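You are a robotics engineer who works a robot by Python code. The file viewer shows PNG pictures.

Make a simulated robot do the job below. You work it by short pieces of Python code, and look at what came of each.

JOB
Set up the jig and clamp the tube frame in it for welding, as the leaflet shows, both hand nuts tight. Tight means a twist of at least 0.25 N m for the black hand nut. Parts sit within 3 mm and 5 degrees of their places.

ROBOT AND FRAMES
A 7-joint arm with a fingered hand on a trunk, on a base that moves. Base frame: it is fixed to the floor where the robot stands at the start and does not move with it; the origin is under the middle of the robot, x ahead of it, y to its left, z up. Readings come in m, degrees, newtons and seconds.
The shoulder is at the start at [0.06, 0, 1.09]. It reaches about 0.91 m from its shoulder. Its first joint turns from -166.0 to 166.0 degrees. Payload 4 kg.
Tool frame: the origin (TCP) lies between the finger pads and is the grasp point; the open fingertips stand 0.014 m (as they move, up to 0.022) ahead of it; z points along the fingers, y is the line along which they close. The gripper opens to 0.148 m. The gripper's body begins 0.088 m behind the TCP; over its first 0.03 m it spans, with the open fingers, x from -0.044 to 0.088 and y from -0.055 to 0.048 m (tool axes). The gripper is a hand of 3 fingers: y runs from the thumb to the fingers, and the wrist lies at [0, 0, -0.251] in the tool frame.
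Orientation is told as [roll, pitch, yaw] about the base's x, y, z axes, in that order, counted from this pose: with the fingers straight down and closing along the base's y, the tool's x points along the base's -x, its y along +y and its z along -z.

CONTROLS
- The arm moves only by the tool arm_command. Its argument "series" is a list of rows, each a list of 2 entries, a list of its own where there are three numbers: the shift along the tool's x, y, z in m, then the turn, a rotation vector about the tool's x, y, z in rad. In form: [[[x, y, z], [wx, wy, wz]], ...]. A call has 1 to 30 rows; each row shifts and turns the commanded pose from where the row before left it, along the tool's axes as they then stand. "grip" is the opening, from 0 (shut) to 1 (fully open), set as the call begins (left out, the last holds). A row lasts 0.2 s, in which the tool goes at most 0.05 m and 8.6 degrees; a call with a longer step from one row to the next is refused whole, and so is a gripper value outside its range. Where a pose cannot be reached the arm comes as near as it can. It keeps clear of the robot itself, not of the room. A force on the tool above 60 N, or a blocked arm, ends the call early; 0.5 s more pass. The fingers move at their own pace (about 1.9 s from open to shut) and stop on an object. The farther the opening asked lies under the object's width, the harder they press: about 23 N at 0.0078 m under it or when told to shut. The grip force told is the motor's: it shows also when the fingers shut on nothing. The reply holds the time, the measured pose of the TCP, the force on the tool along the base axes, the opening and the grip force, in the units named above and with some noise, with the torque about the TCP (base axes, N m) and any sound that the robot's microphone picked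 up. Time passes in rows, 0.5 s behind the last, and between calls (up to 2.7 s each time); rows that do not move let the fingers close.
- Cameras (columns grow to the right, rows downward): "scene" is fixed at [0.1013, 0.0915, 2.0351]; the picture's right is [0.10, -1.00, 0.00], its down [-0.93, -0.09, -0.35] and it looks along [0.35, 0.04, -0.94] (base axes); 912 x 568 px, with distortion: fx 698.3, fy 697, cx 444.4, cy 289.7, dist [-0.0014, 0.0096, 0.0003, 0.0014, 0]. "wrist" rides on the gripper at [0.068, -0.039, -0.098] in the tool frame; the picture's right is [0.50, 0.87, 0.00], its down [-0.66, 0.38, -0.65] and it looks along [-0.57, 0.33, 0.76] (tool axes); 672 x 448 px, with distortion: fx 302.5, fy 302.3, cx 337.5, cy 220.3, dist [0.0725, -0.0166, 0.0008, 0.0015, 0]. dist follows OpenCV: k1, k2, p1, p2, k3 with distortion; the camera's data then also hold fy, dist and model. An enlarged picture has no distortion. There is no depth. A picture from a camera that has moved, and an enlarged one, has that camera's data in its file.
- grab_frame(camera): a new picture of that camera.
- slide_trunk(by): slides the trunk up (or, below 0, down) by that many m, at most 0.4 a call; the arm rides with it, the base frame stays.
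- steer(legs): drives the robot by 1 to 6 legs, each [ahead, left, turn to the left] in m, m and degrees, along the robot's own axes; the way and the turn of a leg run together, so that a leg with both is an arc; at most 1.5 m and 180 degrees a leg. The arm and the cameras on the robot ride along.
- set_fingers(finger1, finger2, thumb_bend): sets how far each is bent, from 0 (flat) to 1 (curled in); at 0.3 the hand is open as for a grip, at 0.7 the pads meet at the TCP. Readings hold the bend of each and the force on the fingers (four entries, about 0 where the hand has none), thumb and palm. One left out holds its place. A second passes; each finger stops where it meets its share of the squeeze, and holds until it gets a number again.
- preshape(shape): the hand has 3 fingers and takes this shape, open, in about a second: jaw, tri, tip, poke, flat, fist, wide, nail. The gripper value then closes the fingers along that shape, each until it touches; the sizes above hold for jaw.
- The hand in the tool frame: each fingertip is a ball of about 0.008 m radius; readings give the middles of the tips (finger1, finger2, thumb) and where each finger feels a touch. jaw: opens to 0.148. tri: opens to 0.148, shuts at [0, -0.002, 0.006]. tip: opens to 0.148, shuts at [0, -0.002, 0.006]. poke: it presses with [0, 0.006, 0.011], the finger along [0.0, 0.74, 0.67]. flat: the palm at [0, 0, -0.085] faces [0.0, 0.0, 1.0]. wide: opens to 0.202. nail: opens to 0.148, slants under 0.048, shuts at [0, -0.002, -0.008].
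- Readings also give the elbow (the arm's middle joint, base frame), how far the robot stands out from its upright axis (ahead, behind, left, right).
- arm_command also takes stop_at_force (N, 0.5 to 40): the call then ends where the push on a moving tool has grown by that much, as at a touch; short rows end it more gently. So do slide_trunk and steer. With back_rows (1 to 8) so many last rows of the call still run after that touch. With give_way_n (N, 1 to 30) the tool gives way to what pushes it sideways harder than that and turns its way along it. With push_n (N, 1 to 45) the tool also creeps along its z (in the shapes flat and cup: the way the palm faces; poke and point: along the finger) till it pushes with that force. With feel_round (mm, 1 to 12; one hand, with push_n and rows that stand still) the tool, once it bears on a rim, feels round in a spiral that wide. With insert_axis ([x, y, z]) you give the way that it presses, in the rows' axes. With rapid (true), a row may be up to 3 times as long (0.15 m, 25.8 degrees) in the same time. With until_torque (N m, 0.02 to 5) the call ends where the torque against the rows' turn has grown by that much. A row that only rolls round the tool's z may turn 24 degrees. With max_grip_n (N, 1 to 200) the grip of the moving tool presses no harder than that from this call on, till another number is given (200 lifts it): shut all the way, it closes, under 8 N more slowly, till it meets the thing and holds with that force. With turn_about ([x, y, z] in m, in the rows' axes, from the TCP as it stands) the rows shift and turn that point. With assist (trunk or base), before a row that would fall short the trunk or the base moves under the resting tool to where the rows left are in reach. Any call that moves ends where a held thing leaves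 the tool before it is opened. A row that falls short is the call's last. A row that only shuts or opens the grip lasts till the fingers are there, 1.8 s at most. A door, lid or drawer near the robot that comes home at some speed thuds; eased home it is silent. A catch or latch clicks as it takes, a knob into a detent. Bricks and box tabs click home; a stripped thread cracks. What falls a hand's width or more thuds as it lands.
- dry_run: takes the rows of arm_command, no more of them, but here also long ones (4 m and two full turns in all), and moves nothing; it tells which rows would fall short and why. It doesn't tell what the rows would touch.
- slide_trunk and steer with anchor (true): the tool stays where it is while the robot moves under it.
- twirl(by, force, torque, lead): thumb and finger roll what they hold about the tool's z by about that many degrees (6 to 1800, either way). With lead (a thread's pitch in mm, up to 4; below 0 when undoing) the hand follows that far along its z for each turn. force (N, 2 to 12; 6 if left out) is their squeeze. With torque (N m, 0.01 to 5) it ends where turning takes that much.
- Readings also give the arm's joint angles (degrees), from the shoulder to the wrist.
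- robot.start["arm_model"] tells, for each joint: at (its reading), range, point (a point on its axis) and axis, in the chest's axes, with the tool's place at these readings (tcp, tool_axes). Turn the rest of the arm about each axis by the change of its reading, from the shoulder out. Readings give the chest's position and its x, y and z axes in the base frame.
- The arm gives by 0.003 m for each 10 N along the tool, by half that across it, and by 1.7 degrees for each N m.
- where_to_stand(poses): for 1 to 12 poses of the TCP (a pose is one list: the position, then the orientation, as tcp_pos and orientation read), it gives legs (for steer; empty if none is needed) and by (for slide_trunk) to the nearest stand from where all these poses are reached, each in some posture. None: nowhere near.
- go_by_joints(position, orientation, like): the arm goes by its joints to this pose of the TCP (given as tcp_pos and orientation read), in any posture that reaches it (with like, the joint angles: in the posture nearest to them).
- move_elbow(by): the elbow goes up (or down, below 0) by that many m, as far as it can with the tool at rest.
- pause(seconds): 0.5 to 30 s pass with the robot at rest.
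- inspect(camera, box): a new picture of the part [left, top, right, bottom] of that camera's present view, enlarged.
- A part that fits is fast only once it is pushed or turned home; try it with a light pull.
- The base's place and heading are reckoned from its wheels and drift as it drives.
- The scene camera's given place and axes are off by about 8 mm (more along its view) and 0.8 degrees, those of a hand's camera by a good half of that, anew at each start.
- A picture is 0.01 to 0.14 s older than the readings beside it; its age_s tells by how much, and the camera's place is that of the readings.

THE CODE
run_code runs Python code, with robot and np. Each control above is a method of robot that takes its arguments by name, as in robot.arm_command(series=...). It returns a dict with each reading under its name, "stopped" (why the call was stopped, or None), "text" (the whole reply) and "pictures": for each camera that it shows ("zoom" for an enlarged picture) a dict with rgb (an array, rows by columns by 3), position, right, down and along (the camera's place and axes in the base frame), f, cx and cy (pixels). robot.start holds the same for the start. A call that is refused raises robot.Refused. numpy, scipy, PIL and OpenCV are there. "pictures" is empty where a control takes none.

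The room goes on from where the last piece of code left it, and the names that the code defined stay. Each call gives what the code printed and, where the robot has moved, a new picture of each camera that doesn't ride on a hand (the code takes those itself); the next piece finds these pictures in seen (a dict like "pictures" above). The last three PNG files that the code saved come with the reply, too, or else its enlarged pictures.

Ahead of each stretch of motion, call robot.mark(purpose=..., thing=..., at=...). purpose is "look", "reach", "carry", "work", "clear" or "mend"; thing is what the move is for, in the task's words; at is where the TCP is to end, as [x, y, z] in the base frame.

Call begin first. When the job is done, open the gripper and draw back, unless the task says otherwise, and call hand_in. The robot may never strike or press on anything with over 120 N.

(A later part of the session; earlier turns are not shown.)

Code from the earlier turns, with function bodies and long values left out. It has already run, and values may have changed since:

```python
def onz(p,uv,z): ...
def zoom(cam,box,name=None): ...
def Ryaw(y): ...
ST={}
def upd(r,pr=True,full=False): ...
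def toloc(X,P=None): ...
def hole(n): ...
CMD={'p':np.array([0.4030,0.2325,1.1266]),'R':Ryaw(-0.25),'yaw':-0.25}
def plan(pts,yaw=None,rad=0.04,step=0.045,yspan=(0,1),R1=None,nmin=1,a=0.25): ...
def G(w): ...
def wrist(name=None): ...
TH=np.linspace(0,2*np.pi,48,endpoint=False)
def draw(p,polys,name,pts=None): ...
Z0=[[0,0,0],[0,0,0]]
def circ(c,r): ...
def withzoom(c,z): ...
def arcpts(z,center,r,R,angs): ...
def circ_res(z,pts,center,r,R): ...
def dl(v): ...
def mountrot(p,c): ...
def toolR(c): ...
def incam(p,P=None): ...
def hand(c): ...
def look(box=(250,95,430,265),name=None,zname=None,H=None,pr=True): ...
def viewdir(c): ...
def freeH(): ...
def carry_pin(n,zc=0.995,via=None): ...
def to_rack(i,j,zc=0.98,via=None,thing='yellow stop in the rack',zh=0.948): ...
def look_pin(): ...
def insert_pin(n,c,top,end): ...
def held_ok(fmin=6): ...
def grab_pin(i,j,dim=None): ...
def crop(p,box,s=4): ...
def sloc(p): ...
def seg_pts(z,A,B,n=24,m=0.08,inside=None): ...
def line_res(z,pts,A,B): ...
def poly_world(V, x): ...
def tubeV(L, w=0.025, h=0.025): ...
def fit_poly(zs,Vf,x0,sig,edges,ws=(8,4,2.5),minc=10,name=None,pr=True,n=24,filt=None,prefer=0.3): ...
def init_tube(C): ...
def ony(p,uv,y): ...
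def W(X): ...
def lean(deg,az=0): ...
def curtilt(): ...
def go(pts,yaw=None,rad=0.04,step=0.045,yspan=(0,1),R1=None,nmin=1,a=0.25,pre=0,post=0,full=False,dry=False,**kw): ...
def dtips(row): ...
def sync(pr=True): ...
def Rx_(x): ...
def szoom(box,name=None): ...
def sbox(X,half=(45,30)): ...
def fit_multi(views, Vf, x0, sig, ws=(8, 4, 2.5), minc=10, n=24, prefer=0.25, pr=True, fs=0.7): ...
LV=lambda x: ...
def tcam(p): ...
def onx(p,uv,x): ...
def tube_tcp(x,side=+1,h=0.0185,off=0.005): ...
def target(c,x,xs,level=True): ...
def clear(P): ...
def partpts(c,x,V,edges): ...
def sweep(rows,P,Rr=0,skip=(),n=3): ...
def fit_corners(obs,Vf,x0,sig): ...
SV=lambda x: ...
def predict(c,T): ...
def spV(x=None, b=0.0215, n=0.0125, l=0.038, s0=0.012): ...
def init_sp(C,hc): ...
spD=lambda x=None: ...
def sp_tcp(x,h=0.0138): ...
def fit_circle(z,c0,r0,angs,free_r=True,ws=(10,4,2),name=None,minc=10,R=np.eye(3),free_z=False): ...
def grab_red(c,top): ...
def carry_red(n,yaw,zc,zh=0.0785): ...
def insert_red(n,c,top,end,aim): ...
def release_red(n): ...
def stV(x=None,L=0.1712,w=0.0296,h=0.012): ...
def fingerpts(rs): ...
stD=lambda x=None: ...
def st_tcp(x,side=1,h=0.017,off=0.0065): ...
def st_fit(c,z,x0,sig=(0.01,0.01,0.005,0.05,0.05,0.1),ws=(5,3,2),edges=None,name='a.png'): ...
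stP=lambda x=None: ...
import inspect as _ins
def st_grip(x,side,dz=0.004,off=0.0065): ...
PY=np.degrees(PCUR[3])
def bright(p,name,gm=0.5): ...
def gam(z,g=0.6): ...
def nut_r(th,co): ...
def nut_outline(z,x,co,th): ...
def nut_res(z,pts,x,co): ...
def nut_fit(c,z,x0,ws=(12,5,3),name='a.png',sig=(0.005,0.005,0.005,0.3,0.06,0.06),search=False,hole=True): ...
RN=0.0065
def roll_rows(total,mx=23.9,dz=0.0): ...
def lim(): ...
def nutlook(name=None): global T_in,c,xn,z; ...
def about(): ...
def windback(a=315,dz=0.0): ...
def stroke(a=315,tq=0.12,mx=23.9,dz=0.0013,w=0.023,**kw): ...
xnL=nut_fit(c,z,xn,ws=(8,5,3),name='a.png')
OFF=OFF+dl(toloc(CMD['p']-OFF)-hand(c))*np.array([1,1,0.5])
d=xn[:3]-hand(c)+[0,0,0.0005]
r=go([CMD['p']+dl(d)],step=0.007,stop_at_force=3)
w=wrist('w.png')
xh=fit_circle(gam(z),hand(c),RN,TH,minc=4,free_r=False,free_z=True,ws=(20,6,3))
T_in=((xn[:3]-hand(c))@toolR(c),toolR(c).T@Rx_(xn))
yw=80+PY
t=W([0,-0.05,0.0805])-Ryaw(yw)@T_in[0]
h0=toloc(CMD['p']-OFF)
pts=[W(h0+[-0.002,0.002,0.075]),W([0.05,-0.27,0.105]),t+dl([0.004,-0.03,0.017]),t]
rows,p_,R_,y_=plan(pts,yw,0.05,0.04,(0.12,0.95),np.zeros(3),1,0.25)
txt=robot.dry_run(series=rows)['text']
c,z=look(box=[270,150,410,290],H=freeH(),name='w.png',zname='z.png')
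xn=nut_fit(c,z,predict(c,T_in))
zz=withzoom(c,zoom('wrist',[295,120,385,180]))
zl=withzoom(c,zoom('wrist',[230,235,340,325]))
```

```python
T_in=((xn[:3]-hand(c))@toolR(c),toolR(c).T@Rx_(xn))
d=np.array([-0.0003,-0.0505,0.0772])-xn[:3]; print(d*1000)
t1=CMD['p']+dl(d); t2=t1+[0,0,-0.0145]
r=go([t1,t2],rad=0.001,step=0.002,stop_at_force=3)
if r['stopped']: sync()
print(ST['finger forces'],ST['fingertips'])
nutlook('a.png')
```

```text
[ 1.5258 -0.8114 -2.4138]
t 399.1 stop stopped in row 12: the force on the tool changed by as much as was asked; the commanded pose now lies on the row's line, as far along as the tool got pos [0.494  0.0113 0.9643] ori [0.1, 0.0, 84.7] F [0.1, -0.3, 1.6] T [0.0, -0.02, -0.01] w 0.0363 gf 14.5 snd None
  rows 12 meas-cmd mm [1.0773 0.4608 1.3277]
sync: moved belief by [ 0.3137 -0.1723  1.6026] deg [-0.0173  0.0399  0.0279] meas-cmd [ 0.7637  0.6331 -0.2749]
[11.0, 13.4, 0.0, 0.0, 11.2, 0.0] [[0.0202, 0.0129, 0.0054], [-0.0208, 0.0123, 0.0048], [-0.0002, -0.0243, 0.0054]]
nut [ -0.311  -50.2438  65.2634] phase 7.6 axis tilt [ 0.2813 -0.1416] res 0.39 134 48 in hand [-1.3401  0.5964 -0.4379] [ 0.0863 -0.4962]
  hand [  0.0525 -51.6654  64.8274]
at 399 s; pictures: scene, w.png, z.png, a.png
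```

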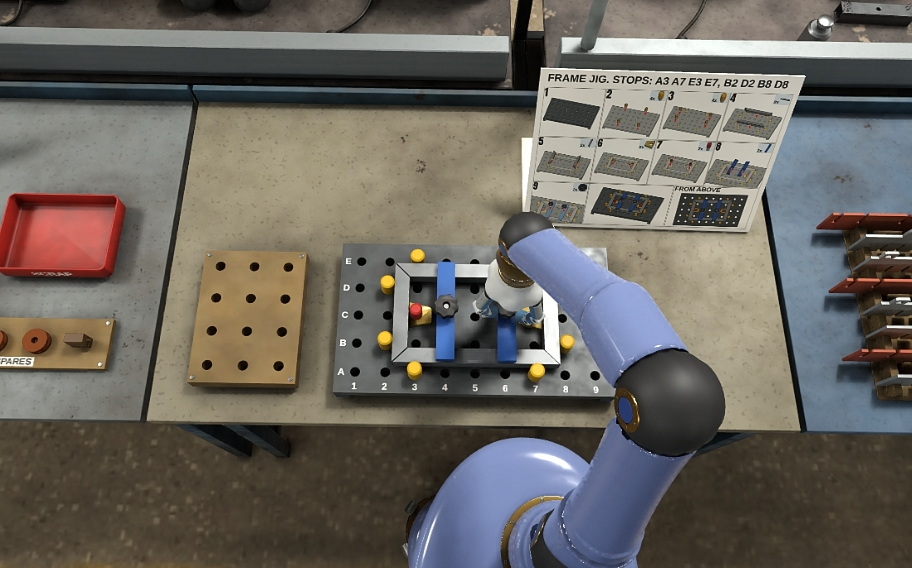

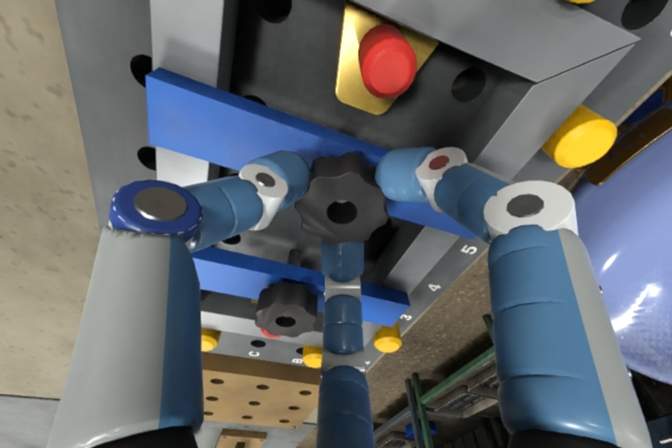

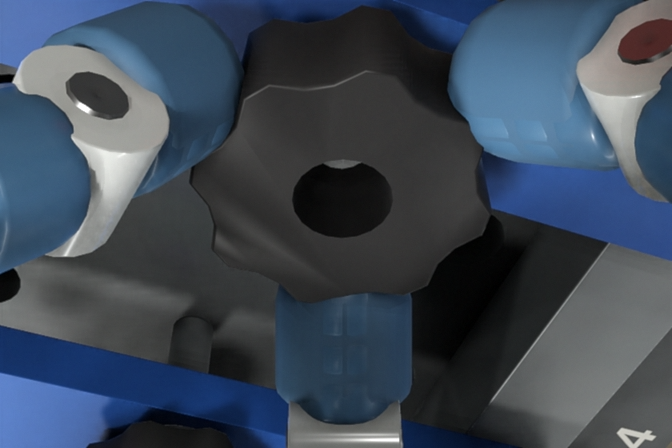

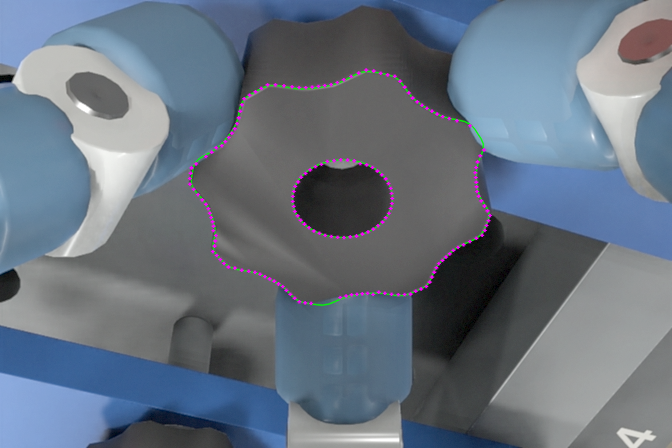

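```python
robot.mark(purpose='work',thing='screw down the right hand nut',at=W([0,-0.05,0.059]).tolist())
r=upd(robot.arm_command(series=roll_rows(318),turn_about=about(),push_n=3,until_torque=0.3)); CMD['yaw']-=318
print(ST['finger forces'],ST['joint angles'],lim()); nutlook('a.png')
```

```text
t 402.6 stop None pos [0.4943 0.0114 0.9632] ori [-0.1, -0.1, 126.3] F [0.7, -0.4, 3.1] T [0.05, -0.02, 0.05] w 0.036 gf 15.9 snd None
[12.4, 16.1, 0.0, 0.0, 12.6, 0.0] [-26.7, 14.8, -13.6, 118.2, 4.9, 47.4, 153.5] [20.0, -360.0]
nut [  0.0648 -50.2074  63.9116] phase 3.7 axis tilt [ 0.0967 -0.4453] res 0.36 124 48 in hand [-1.4507  0.3696 -0.6627] [ 0.3591 -0.0345]
  hand [  1.1446 -51.2439  63.2483]
at 403 s; pictures: scene, w.png, z.png, a.png
```

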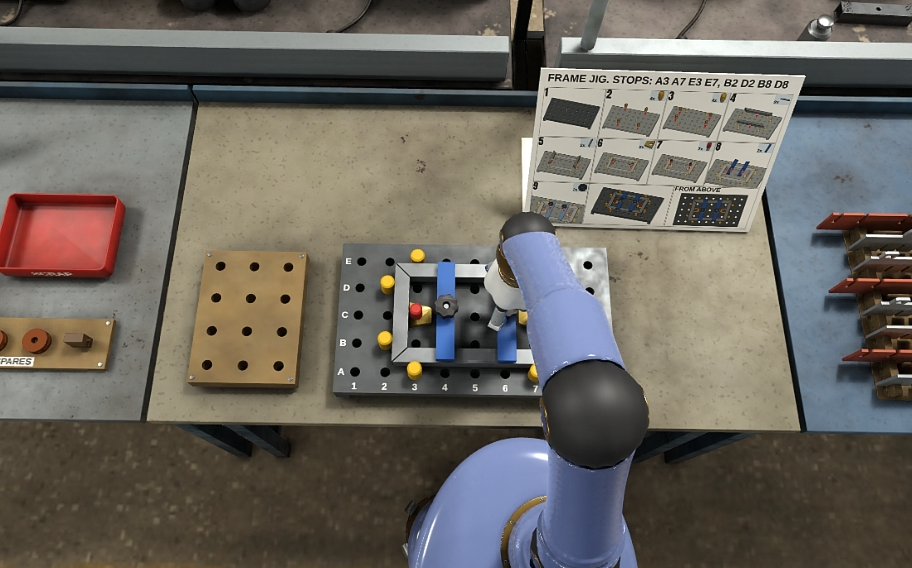

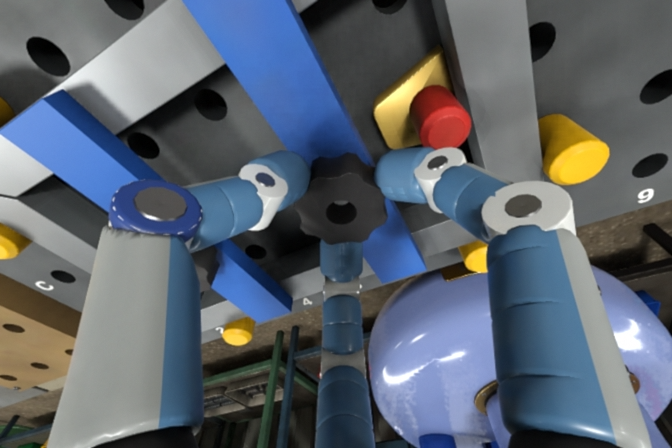

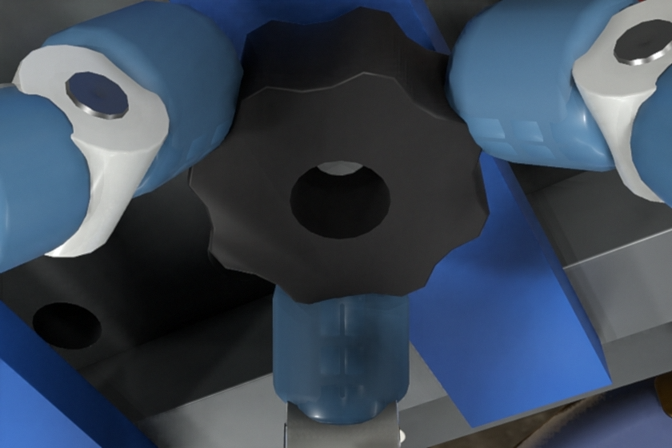

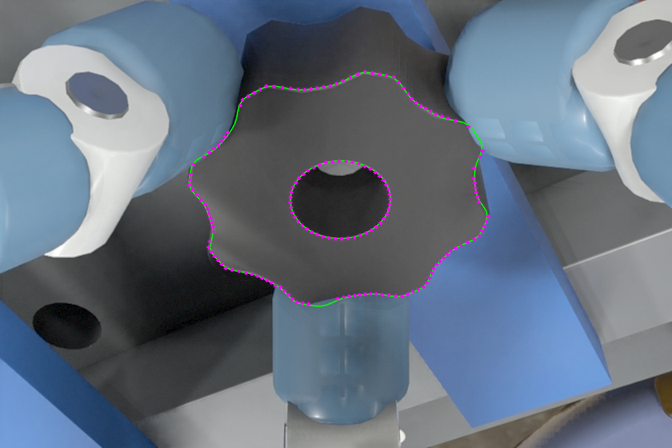

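```python
for k in range(3):
    windback(dz=float(np.clip(T_in[0][2]-0.0002,-0.0015,0.001)))
    r=stroke(); nutlook()
    if r['stopped']: break
    assert abs(xn[1]+0.05)<0.0015 and abs(xn[0])<0.0015 and abs(xn[2]-(0.0639-0.00131*(k+1)))<0.001
```

```text
t 407.1 stop None pos [0.4915 0.0117 0.9631] ori [0.1, 0.0, 82.0] F [-0.4, -0.6, -0.4] T [0.03, 0.0, -0.02] w 0.0539 gf 0.0 snd None
t 411.5 stop None pos [0.4948 0.0114 0.9604] ori [0.0, 0.0, 126.9] F [0.0, -2.7, -0.2] T [-0.03, 0.0, 0.08] w 0.038 gf 14.4 snd None
   [8.5, 10.8, 0.0, 0.0, 7.9, 0.0] [-28.1, 15.1, -15.3, 118.3, 5.5, 47.3, 152.3]
nut [  0.0604 -50.195   62.5933] phase 2.9 axis tilt [ 0.1007 -0.3466] res 0.32 132 48 in hand [-1.9856  0.0874 -0.9156] [ 0.268 -0.033]
  hand [  1.1984 -51.8231  61.6751]
t 415.9 stop None pos [0.4934 0.0111 0.9632] ori [0.0, 0.0, 82.1] F [-0.2, -0.4, -0.7] T [0.01, 0.0, 0.02] w 0.0516 gf 0.0 snd None
t 420.2 stop None pos [0.4951 0.0113 0.9617] ori [0.0, 0.0, 126.3] F [2.8, -2.6, 0.3] T [-0.01, 0.0, 0.05] w 0.0317 gf 15.9 snd None
   [14.1, 16.4, 0.1, 0.0, 16.0, 0.1] [-27.6, 15.1, -14.6, 118.2, 5.3, 47.3, 153.1]
nut [  0.0681 -50.2276  61.3179] phase 1.8 axis tilt [ 0.0354 -0.5344] res 0.27 122 48 in hand [-2.4587  0.7421  0.207 ] [0.4249 0.148 ]
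  hand [  1.9978 -51.9225  61.5243]
t 424.9 stop None pos [0.4919 0.0099 0.9615] ori [0.1, 0.1, 81.6] F [-0.1, 0.7, 0.4] T [0.02, 0.0, 0.04] w 0.0503 gf 0.0 snd None
t 429.2 stop None pos [0.4938 0.0104 0.9604] ori [0.1, -0.1, 126.6] F [2.8, -3.8, -0.2] T [-0.02, 0.02, 0.09] w 0.0353 gf 16.2 snd None
   [11.2, 14.2, 0.1, 0.1, 14.6, 0.1] [-29.2, 15.3, -16.5, 118.3, 5.9, 47.2, 152.2]
nut [  0.1384 -50.2604  60.0981] phase 1.2 axis tilt [-0.0731 -0.5275] res 0.3 120 48 in hand [-2.4349  0.0463 -0.1452] [0.3566 0.308 ]
  hand [  1.4722 -52.2979  59.9508]
at 429 s; pictures: scene, w.png, z.png
```

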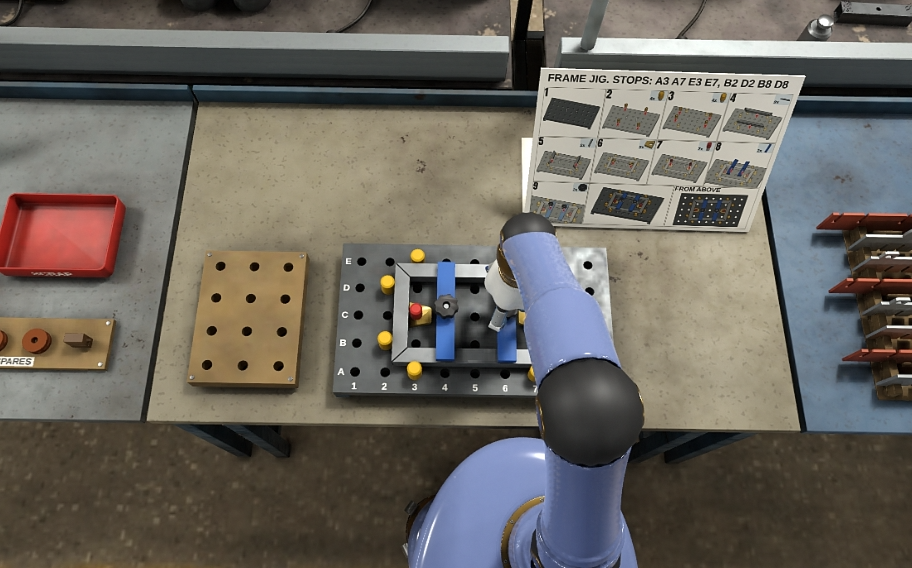

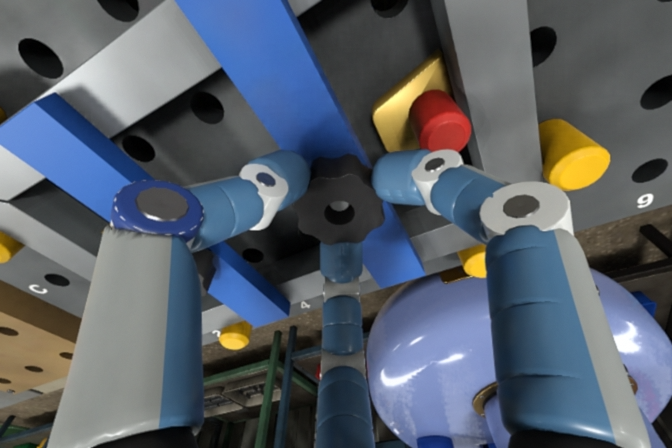

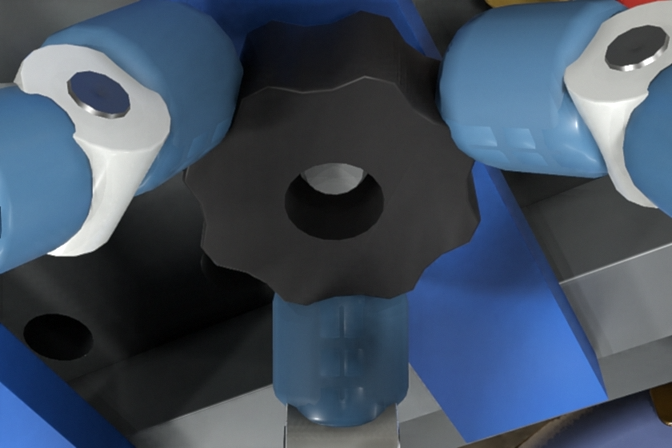

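```python
rows=[[[-0.001,0,0],[0,0,0]]]+roll_rows(-315)
ab=[float(T_in[0][0]+0.001),float(T_in[0][1]),0.0]
r=upd(robot.arm_command(series=[Z0]+rows,turn_about=ab,grip=G(0.052))); CMD['yaw']+=315
assert not r['stopped']
angs=[10,20,23.9,23.9,23.9,23.9,22,16,10,7]+[5.5]*19; print(sum(angs))
rows=[Z0]+[[[0,0,0.0015*a/360],[0,0,float(np.radians(a))]] for a in angs]
r=upd(robot.arm_command(series=rows,turn_about=ab,grip=G(0.014),max_grip_n=30,until_torque=0.38),full=True)
c,z=look(box=[270,150,410,290],H=freeH(),name='w.png',zname='z.png')
xn=nut_fit(c,z,np.array([0.0001,-0.0502,0.0592,0,0,0]),search=True,ws=(8,5,3))
```

```text
t 434.2 stop None pos [0.492  0.0117 0.9607] ori [0.1, 0.2, 81.9] F [0.5, -1.1, 0.7] T [0.01, 0.03, 0.01] w 0.0529 gf 0.0 snd None
285.1
t: 441.1
tcp_pos: [0.4935, 0.0131, 0.959]
orientation: [0.1, 0.2, -175.9]
contact_force: [1.2, -1.3, -0.2]
ft_torque: [0.01, -0.03, 0.3]
gripper_width: 0.0345
gripper_force: 23.3
shape: jaw
bend: [0.62, 0.61, 0.61]
finger forces: [21.0, 23.5, 0.1, 0.0, 18.4, 0.0]
fingertips: [[0.0194, 0.01, 0.0051], [-0.0204, 0.0141, 0.0048], [0.0002, -0.023, 0.0052]]
touch: [[0.016, 0.0104, 0.0052], [-0.0163, 0.011, 0.0049], [-0.0004, -0.0181, 0.005]]
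joint angles: [-22.1, 15.0, -8.0, 118.4, 2.7, 46.6, 97.9]
elbow: [0.2381, -0.0406, 1.4047]
joints allow a turn about the tool's z of: [80.0, -330.0]
trunk travel left (down, up): [-0.524, 0.066]
robot x, y, heading: [0.0617, -0.0854, -0.5]
stands out: [0.521, 0.333, 0.328, 0.328]
chest position: [0.063, -0.0829, 1.0887]
chest axes: [[1.0, -0.0082, -0.0003], [0.0082, 1.0, 0.0], [0.0003, 0.0, 1.0]]
stopped in row 26: the torque grew by the amount asked; the commanded pose is now the measured one
locate: holes 6 dq mm [-1.2564 -0.1925 -0.7728] deg [0.0258 0.0229 0.2095] rh 8.05 res 0.104
hand in plate frame [  1.8811 -49.4541  59.0437] tilt [0.2089 0.0083]  cmd-hand [-0.9248 -1.7705  6.0031]
nut [  0.6277 -49.8036  59.5234] phase 19.3 axis tilt [-0.5027  0.2338] res 0.34 117 44 in hand [-1.2491  0.3583 -0.4843] [-0.2954 -0.24  ]
at 441 s; pictures: scene, w.png, z.png, a.png
```

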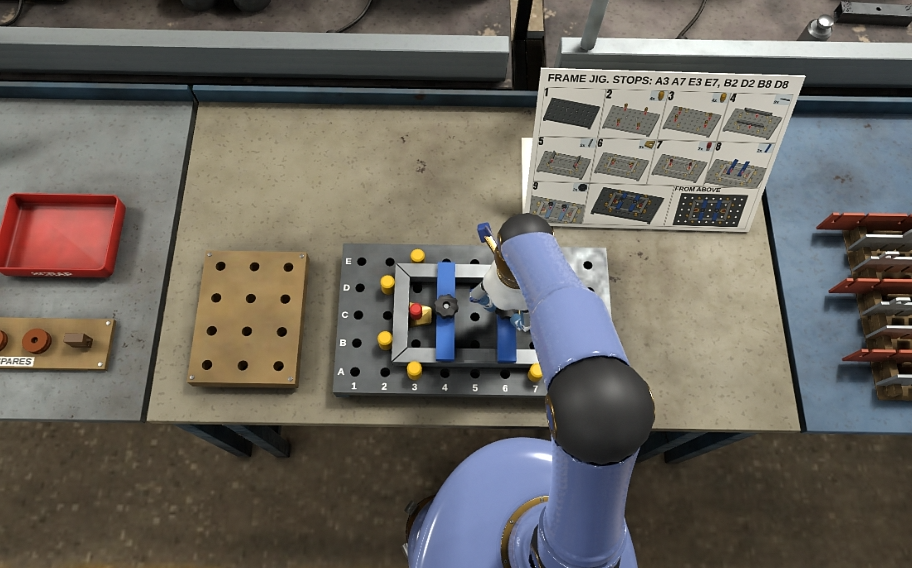

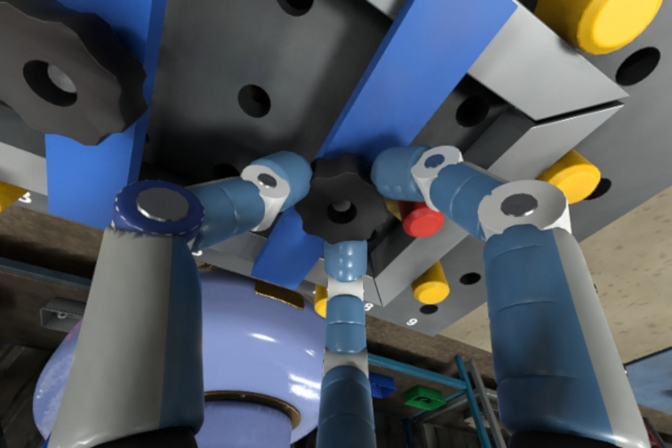

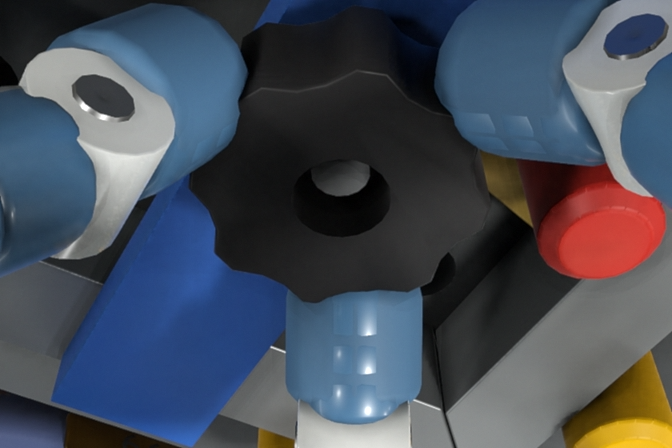

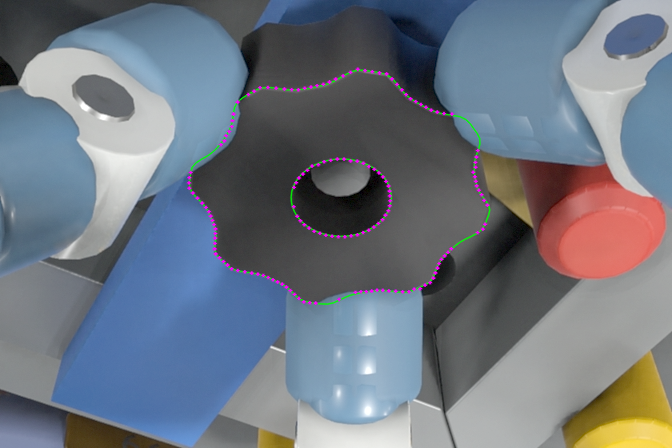

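```python
T_in=((xn[:3]-hand(c))@toolR(c),toolR(c).T@Rx_(xn))
r=upd(robot.arm_command(series=[[[0,0,0],[0,0,float(np.radians(1.7))]]]*3+[Z0]*3,turn_about=about()),full=True)
c,z=look(box=[270,150,410,290],H=freeH(),name='w.png',zname='z.png')
xn=nut_fit(c,z,xn,ws=(8,5,3))
```

```text
t: 442.4
tcp_pos: [0.4934, 0.0129, 0.9588]
orientation: [0.1, 0.4, 179.2]
contact_force: [2.6, -0.8, 0.9]
mean force: [2.48, -0.53, 0.62]
ft_torque: [-0.02, -0.03, 0.51]
gripper_width: 0.0345
gripper_force: 22.6
shape: jaw
bend: [0.62, 0.62, 0.61]
finger forces: [23.0, 24.1, 0.0, 0.1, 18.7, 0.0]
fingertips: [[0.0218, 0.0109, 0.0053], [-0.0204, 0.0141, 0.0048], [0.0002, -0.023, 0.0052]]
touch: [[0.016, 0.009, 0.0049], [-0.0162, 0.0111, 0.005], [-0.0006, -0.018, 0.0049]]
joint angles: [-22.9, 14.9, -8.8, 118.6, 2.9, 46.3, 102.7]
elbow: [0.2388, -0.0412, 1.4054]
joints allow a turn about the tool's z of: [120.0, -330.0]
trunk travel left (down, up): [-0.524, 0.066]
robot x, y, heading: [0.0617, -0.0855, -0.5]
stands out: [0.524, 0.333, 0.328, 0.328]
chest position: [0.0631, -0.0828, 1.0887]
chest axes: [[1.0, -0.0083, -0.0003], [0.0083, 1.0, 0.0], [0.0003, 0.0, 1.0]]
locate: holes 6 dq mm [-0.7887 -1.0561 -0.4508] deg [-0.0065  0.0324  0.266 ] rh 8.07 res 0.065
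hand in plate frame [  1.7856 -49.6761  58.8882] tilt [ 0.3701 -0.0454]  cmd-hand [-0.8479 -1.5413  6.1585]
nut [  0.6908 -49.8673  59.5862] phase 15.7 axis tilt [-0.5383  0.2153] res 0.37 112 46 in hand [-1.068   0.291  -0.7049] [-0.183  -0.1537]
at 442 s; pictures: scene, w.png, z.png, a.png
```

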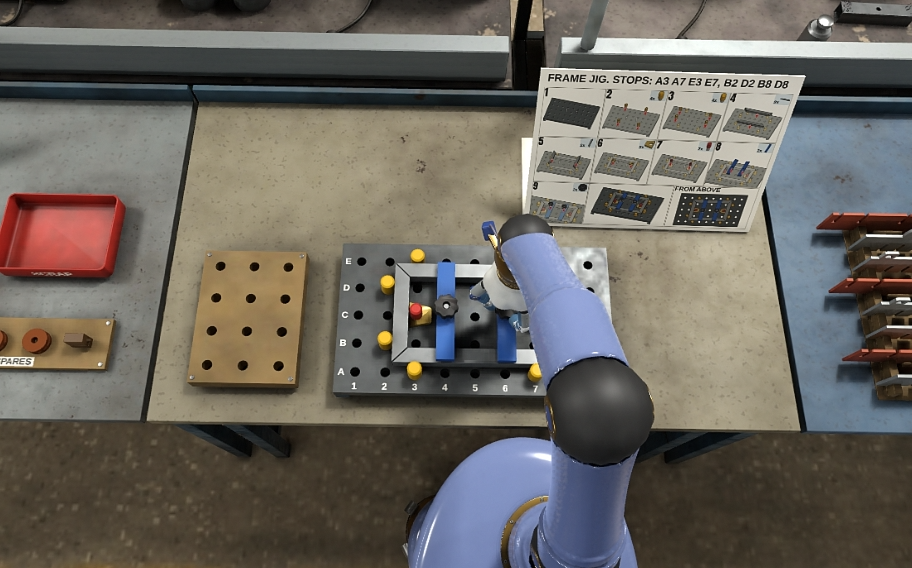

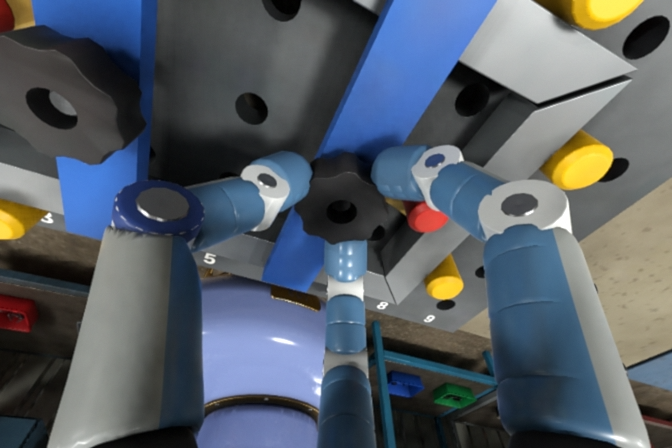

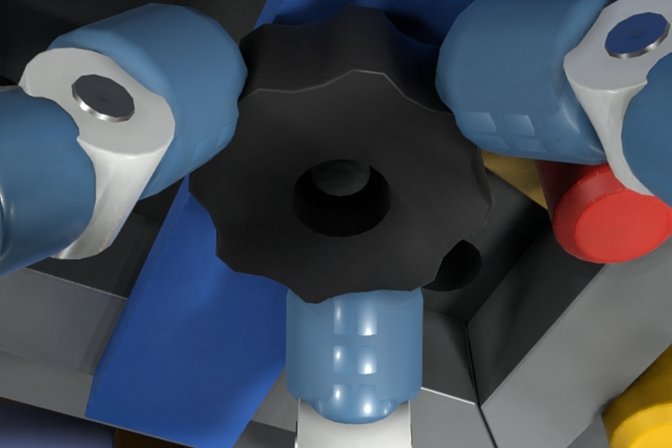

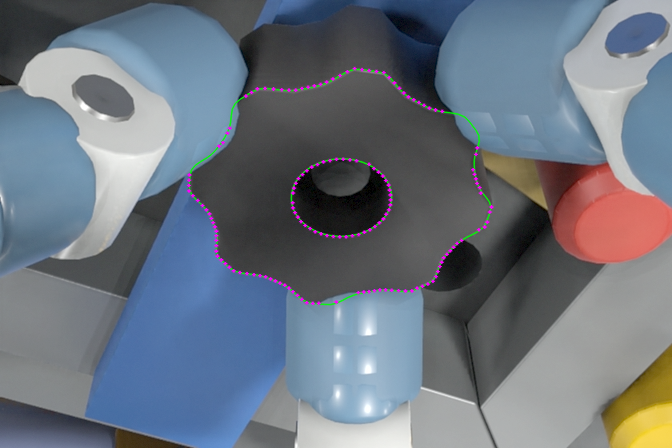

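```python
xnR=xn.copy()
CMD['yaw']=ST['orientation'][2]-360; sync(False)
h0=toloc(CMD['p']-OFF); print(h0,CMD['yaw'],ST['joint angles'])
end=np.array([-0.04,-0.33,0.17])
robot.mark(purpose='clear',thing='the clamped jig',at=W(end).tolist())
go([W([h0[0],h0[1],0.085]),W([-0.002,-0.065,0.115])],rad=0.02,step=0.018,R1=np.zeros(3),pre=1,grip=G(0.058))
pts=[W([-0.01,-0.13,0.16]),W(end)]
rows,p_,R_,y_=plan(pts,None,0.05,0.04,(0,1),np.zeros(3),1,0.25)
assert sweep(rows,*fingerpts([82,82,82]))>0.015
go(pts,rad=0.05,step=0.04,grip=1.0,max_grip_n=200)
sz=szoom([365,240,585,390],'s.png')
```

```text
[ 0.0019 -0.0489  0.0593] -181.6108832079013 [-22.9, 14.9, -8.8, 118.6, 2.9, 46.3, 102.7]
t 445.1 stop None pos [ 0.4917 -0.0041  1.016 ] ori [0.1, -0.2, 178.4] F [0.2, -0.1, 0.3] T [0.0, -0.01, -0.02] w 0.0588 gf 0.0 snd None
  rows 6 meas-cmd mm [ 0.5497 -1.1194  0.9748]
clearance [('cyl8', (0.0448, 0)), ('strapL', (0.0676, 0)), ('cyl1', (0.0704, 0))]
t 447.5 stop None pos [ 0.4761 -0.2716  1.0688] ori [0.0, -0.2, 178.5] F [0.8, 0.6, -0.1] T [0.0, -0.03, 0.01] w 0.1471 gf 0.1 snd None
  rows 10 meas-cmd mm [ 0.9879 -1.3896 -1.2252]
at 448 s; pictures: scene, s.png
```

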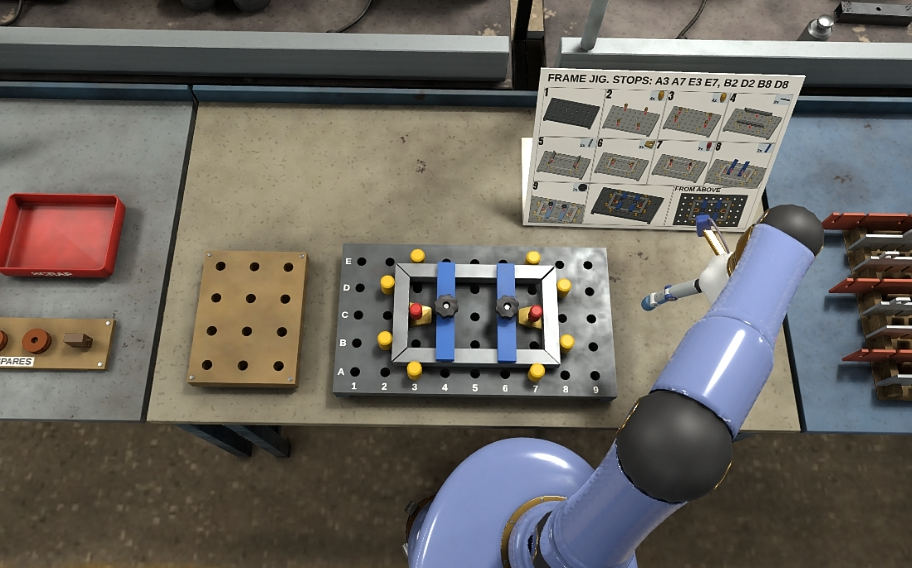

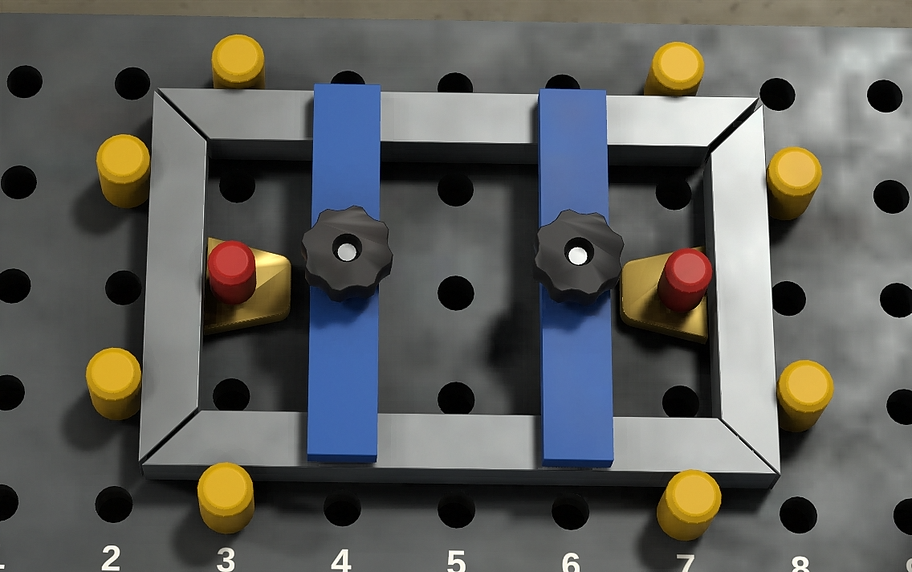

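```python
zL=szoom([375,255,480,375]); zR=szoom([470,255,580,380])
sg6=[0.005,0.005,1e-5,0.1,1e-4,1e-4]
for zz,y in ((zL,0.05),(zR,-0.05)):
    print('strap',y); fit_poly(zz,stD,[0,y,0.037,np.pi/2,0,0],sg6,[(0,1,0.03,0.33),(0,1,0.7,0.97),(1,2),(2,3,0.03,0.33),(2,3,0.7,0.97),(3,0)],ws=(5,3,2))
for y,xx in ((0.05,xnL),(-0.05,xnR)):
    zn=szoom(sbox(np.array([0,y,0.059]),(30,20))); cc=dict(c)
    nut_fit(cc,zn,np.r_[0,y,0.0593,xx[3],0,0],ws=(10,5,3),sig=(0.005,0.005,1e-5,0.3,1e-4,1e-4),name=None)
for y,yw_,nm in ((0.1,-np.pi/2,'a.png'),(-0.1,np.pi/2,'b.png')):
    zb=szoom(sbox(np.array([0,y*0.93,0.02]),(36,24)))
    print('block',y); fit_poly(zb,spD,[0,y,0.010,yw_,0,0],sg6,[(0,1,0.02,0.25),(0,1,0.75,0.98),(1,2,0.05,0.85),(2,3,0.2,0.8),(3,0,0.15,0.95)],ws=(12,6,3),minc=8,name=nm)
print(LV,SV)
```

```text
strap 0.05
fit xyz [-0.0923 50.6346 37.0002] yaw,tilt [89.9141 -0.0004  0.    ] dims [] res 0.08 [(0, 1, 24), (0, 1, 24), (1, 2, 24), (2, 3, 24), (2, 3, 24), (3, 0, 24)]
strap -0.05
fit xyz [ -0.6853 -50.6311  37.0001] yaw,tilt [89.7907 -0.0003  0.    ] dims [] res 0.08 [(0, 1, 24), (0, 1, 24), (1, 2, 24), (2, 3, 24), (2, 3, 24), (3, 0, 24)]
nut [-0.2101 49.87   59.3002] phase 31.8 axis tilt [-0.0002  0.0001] res 0.37 140 48 in hand [-11.1258 -98.9421  -0.5037] [0.3725 0.0112]
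nut [ -0.1554 -50.1001  59.3001] phase 16.1 axis tilt [-0.0001  0.0001] res 0.42 137 44 in hand [-1.8912  0.6005 -0.4241] [0.3726 0.0111]
block 0.1
fit xyz [-0.5634 99.8653 10.0001] yaw,tilt [-89.6537   0.       0.    ] dims [] res 0.5 [(0, 1, 24), (1, 2, 23), (2, 3, 24), (3, 0, 15)]
block -0.1
fit xyz [ -0.636  -99.9659  10.0001] yaw,tilt [91.5238 -0.0001 -0.    ] dims [] res 0.33 [(0, 1, 24), (0, 1, 8), (1, 2, 20), (2, 3, 21), (3, 0, 18)]
<function <lambda> at 0x7f282c3062a0> <function <lambda> at 0x7f282c304d60>
at 448 s; pictures: a.png, b.png
```

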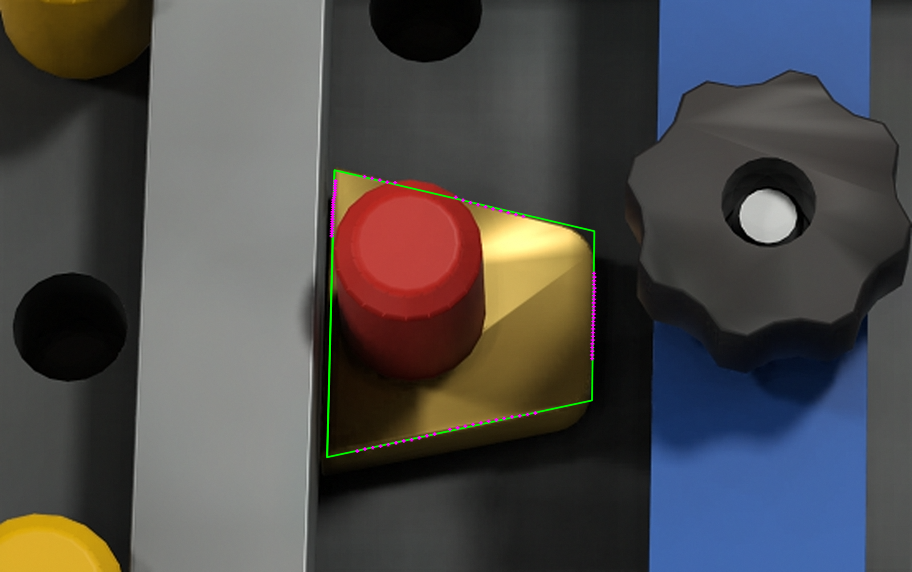

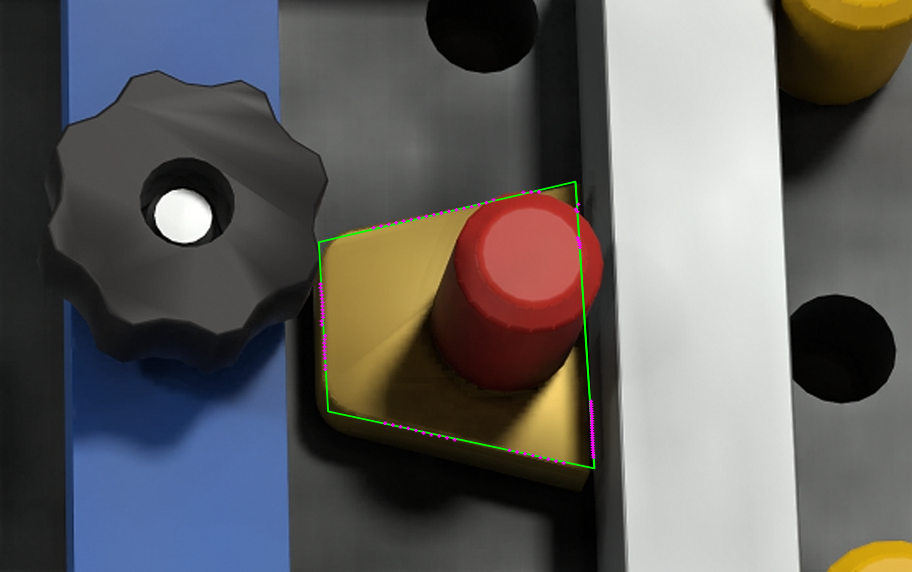

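```python
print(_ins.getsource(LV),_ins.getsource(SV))
sz=szoom([365,240,585,390])
VL=np.array(LV(None) if True else 0); VS=np.array(SV(None)); print(VL[:4],VS[:4])
def place(V,ctr):
    best=None
    for yw_ in (0,np.pi/2,np.pi,-np.pi/2):
        P=poly_world(V,np.r_[ctr,0.025,yw_,0,0])[:4]
        L=[(np.linalg.norm(P[i]-P[(i+1)%4]),i) for i in range(4)]; i=max(L)[1]; m=(P[i]+P[(i+1)%4])/2
        sc=(m[:2]-ctr)@(np.array(ctr)/np.linalg.norm(ctr))
        if best is None or sc>best[0]: best=(sc,yw_)
    return best[1]
for nm,Vf,ctr in (('E',LV,[0.0755,0]),('A',LV,[-0.0755,0]),('left',SV,[0,0.1255]),('right',SV,[0,-0.1255])):
    yw_=place(np.array(Vf(None)),ctr); print(nm,ctr,np.degrees(yw_))
    fit_poly(sz,Vf,np.r_[ctr,0.025,yw_,0,0],sg6,[(0,1),(1,2),(2,3),(3,0)],ws=(4,2.5),n=40)
for n,h in [(n,0.032) for n in 'A3 A7 E3 E7 B2 D2 B8 D8'.split()]+[('C3',0.038),('C7',0.038)]:
    p=hole(n).copy(); p[2]=h; zz=szoom(sbox(p,(18,12)))
    print(n,p[:2]*1000,end=' '); fit_circle(zz,p,0.0085 if h<0.035 else 0.0075,TH,ws=(25,10,4),minc=4)
```

```text
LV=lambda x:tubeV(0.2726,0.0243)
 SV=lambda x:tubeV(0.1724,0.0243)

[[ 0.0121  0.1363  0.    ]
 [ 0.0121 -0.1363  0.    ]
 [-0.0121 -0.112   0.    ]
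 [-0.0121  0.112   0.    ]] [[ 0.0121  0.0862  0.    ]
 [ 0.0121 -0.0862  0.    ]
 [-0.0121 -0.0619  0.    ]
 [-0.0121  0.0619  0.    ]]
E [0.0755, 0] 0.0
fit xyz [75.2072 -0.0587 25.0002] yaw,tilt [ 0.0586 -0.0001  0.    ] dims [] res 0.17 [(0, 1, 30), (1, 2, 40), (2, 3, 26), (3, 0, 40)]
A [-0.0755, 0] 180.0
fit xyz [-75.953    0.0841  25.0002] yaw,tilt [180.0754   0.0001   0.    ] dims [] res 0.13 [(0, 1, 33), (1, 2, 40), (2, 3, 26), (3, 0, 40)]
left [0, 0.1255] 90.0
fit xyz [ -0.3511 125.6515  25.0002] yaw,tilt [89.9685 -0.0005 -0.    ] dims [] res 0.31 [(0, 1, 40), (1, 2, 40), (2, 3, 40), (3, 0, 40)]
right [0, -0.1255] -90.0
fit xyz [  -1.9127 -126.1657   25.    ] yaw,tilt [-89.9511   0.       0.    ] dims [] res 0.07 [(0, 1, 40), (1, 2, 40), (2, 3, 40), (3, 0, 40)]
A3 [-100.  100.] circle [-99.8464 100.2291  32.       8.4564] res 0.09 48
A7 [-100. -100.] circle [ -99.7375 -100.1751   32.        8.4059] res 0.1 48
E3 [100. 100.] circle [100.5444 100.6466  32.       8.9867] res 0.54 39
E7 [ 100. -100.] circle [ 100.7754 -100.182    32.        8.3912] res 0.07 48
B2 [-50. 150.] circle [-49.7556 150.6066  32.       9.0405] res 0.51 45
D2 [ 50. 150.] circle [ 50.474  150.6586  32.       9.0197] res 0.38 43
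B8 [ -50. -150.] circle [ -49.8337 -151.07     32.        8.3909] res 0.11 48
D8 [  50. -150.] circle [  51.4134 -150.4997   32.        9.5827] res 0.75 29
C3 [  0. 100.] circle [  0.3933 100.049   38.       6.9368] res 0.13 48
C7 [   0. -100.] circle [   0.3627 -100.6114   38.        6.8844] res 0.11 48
at 448 s; pictures: 753_zoom.png, 754_zoom.png, 755_zoom.png
```

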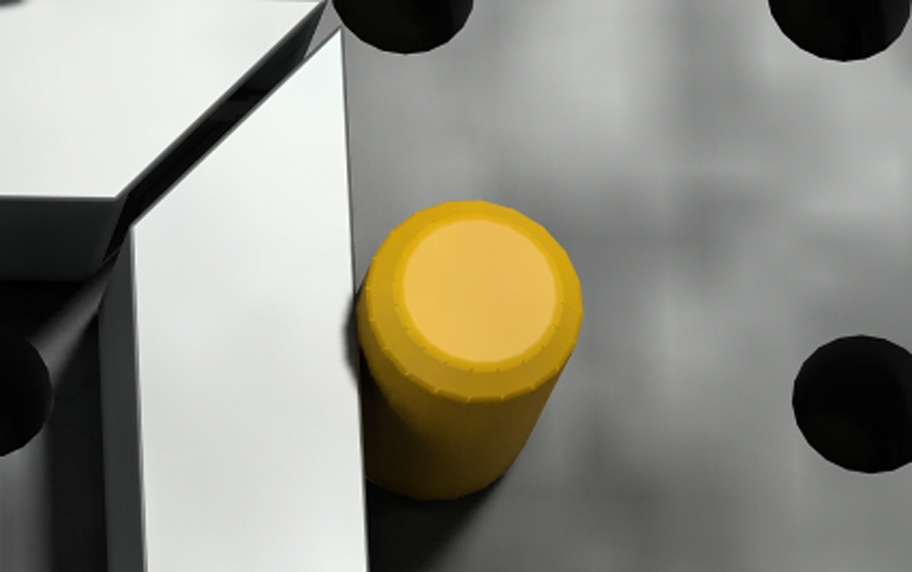

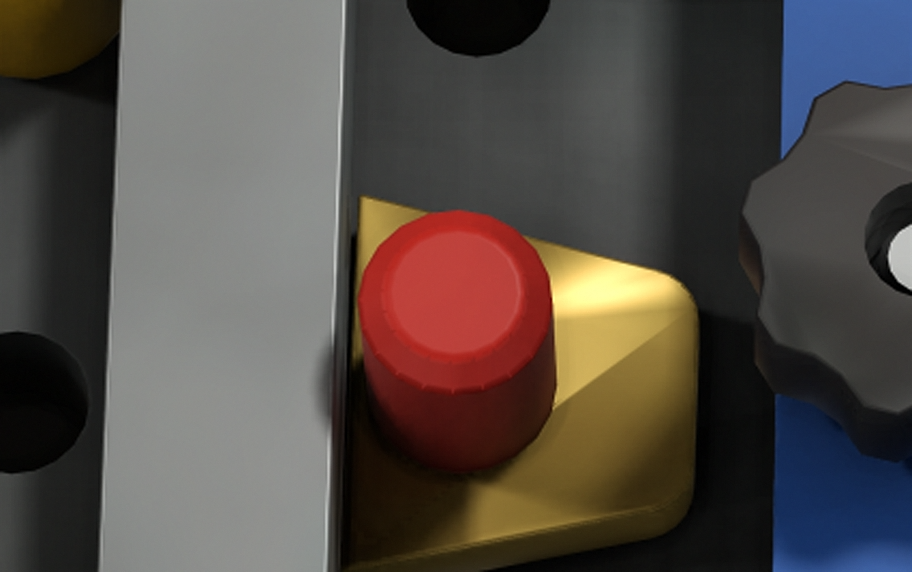

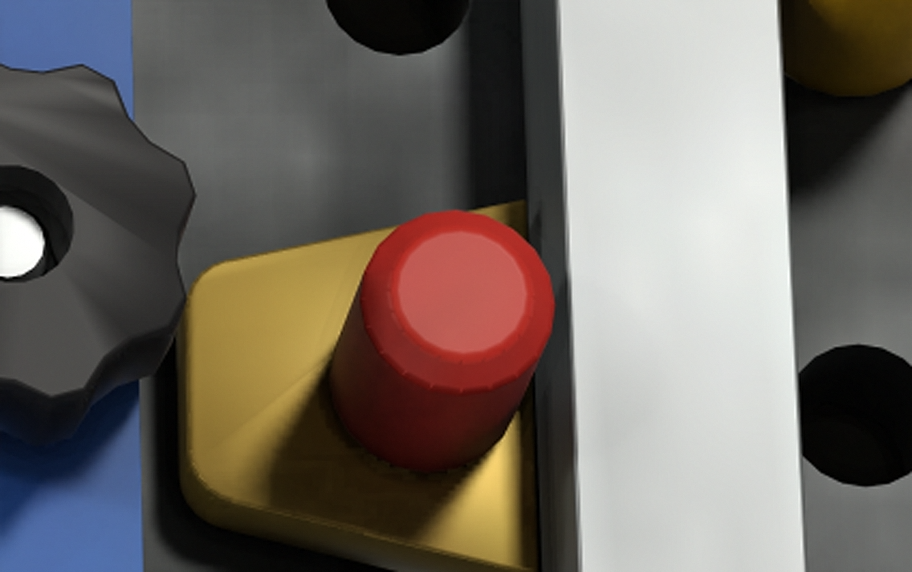

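Request:
hand_in()

```text
Handed in.
```

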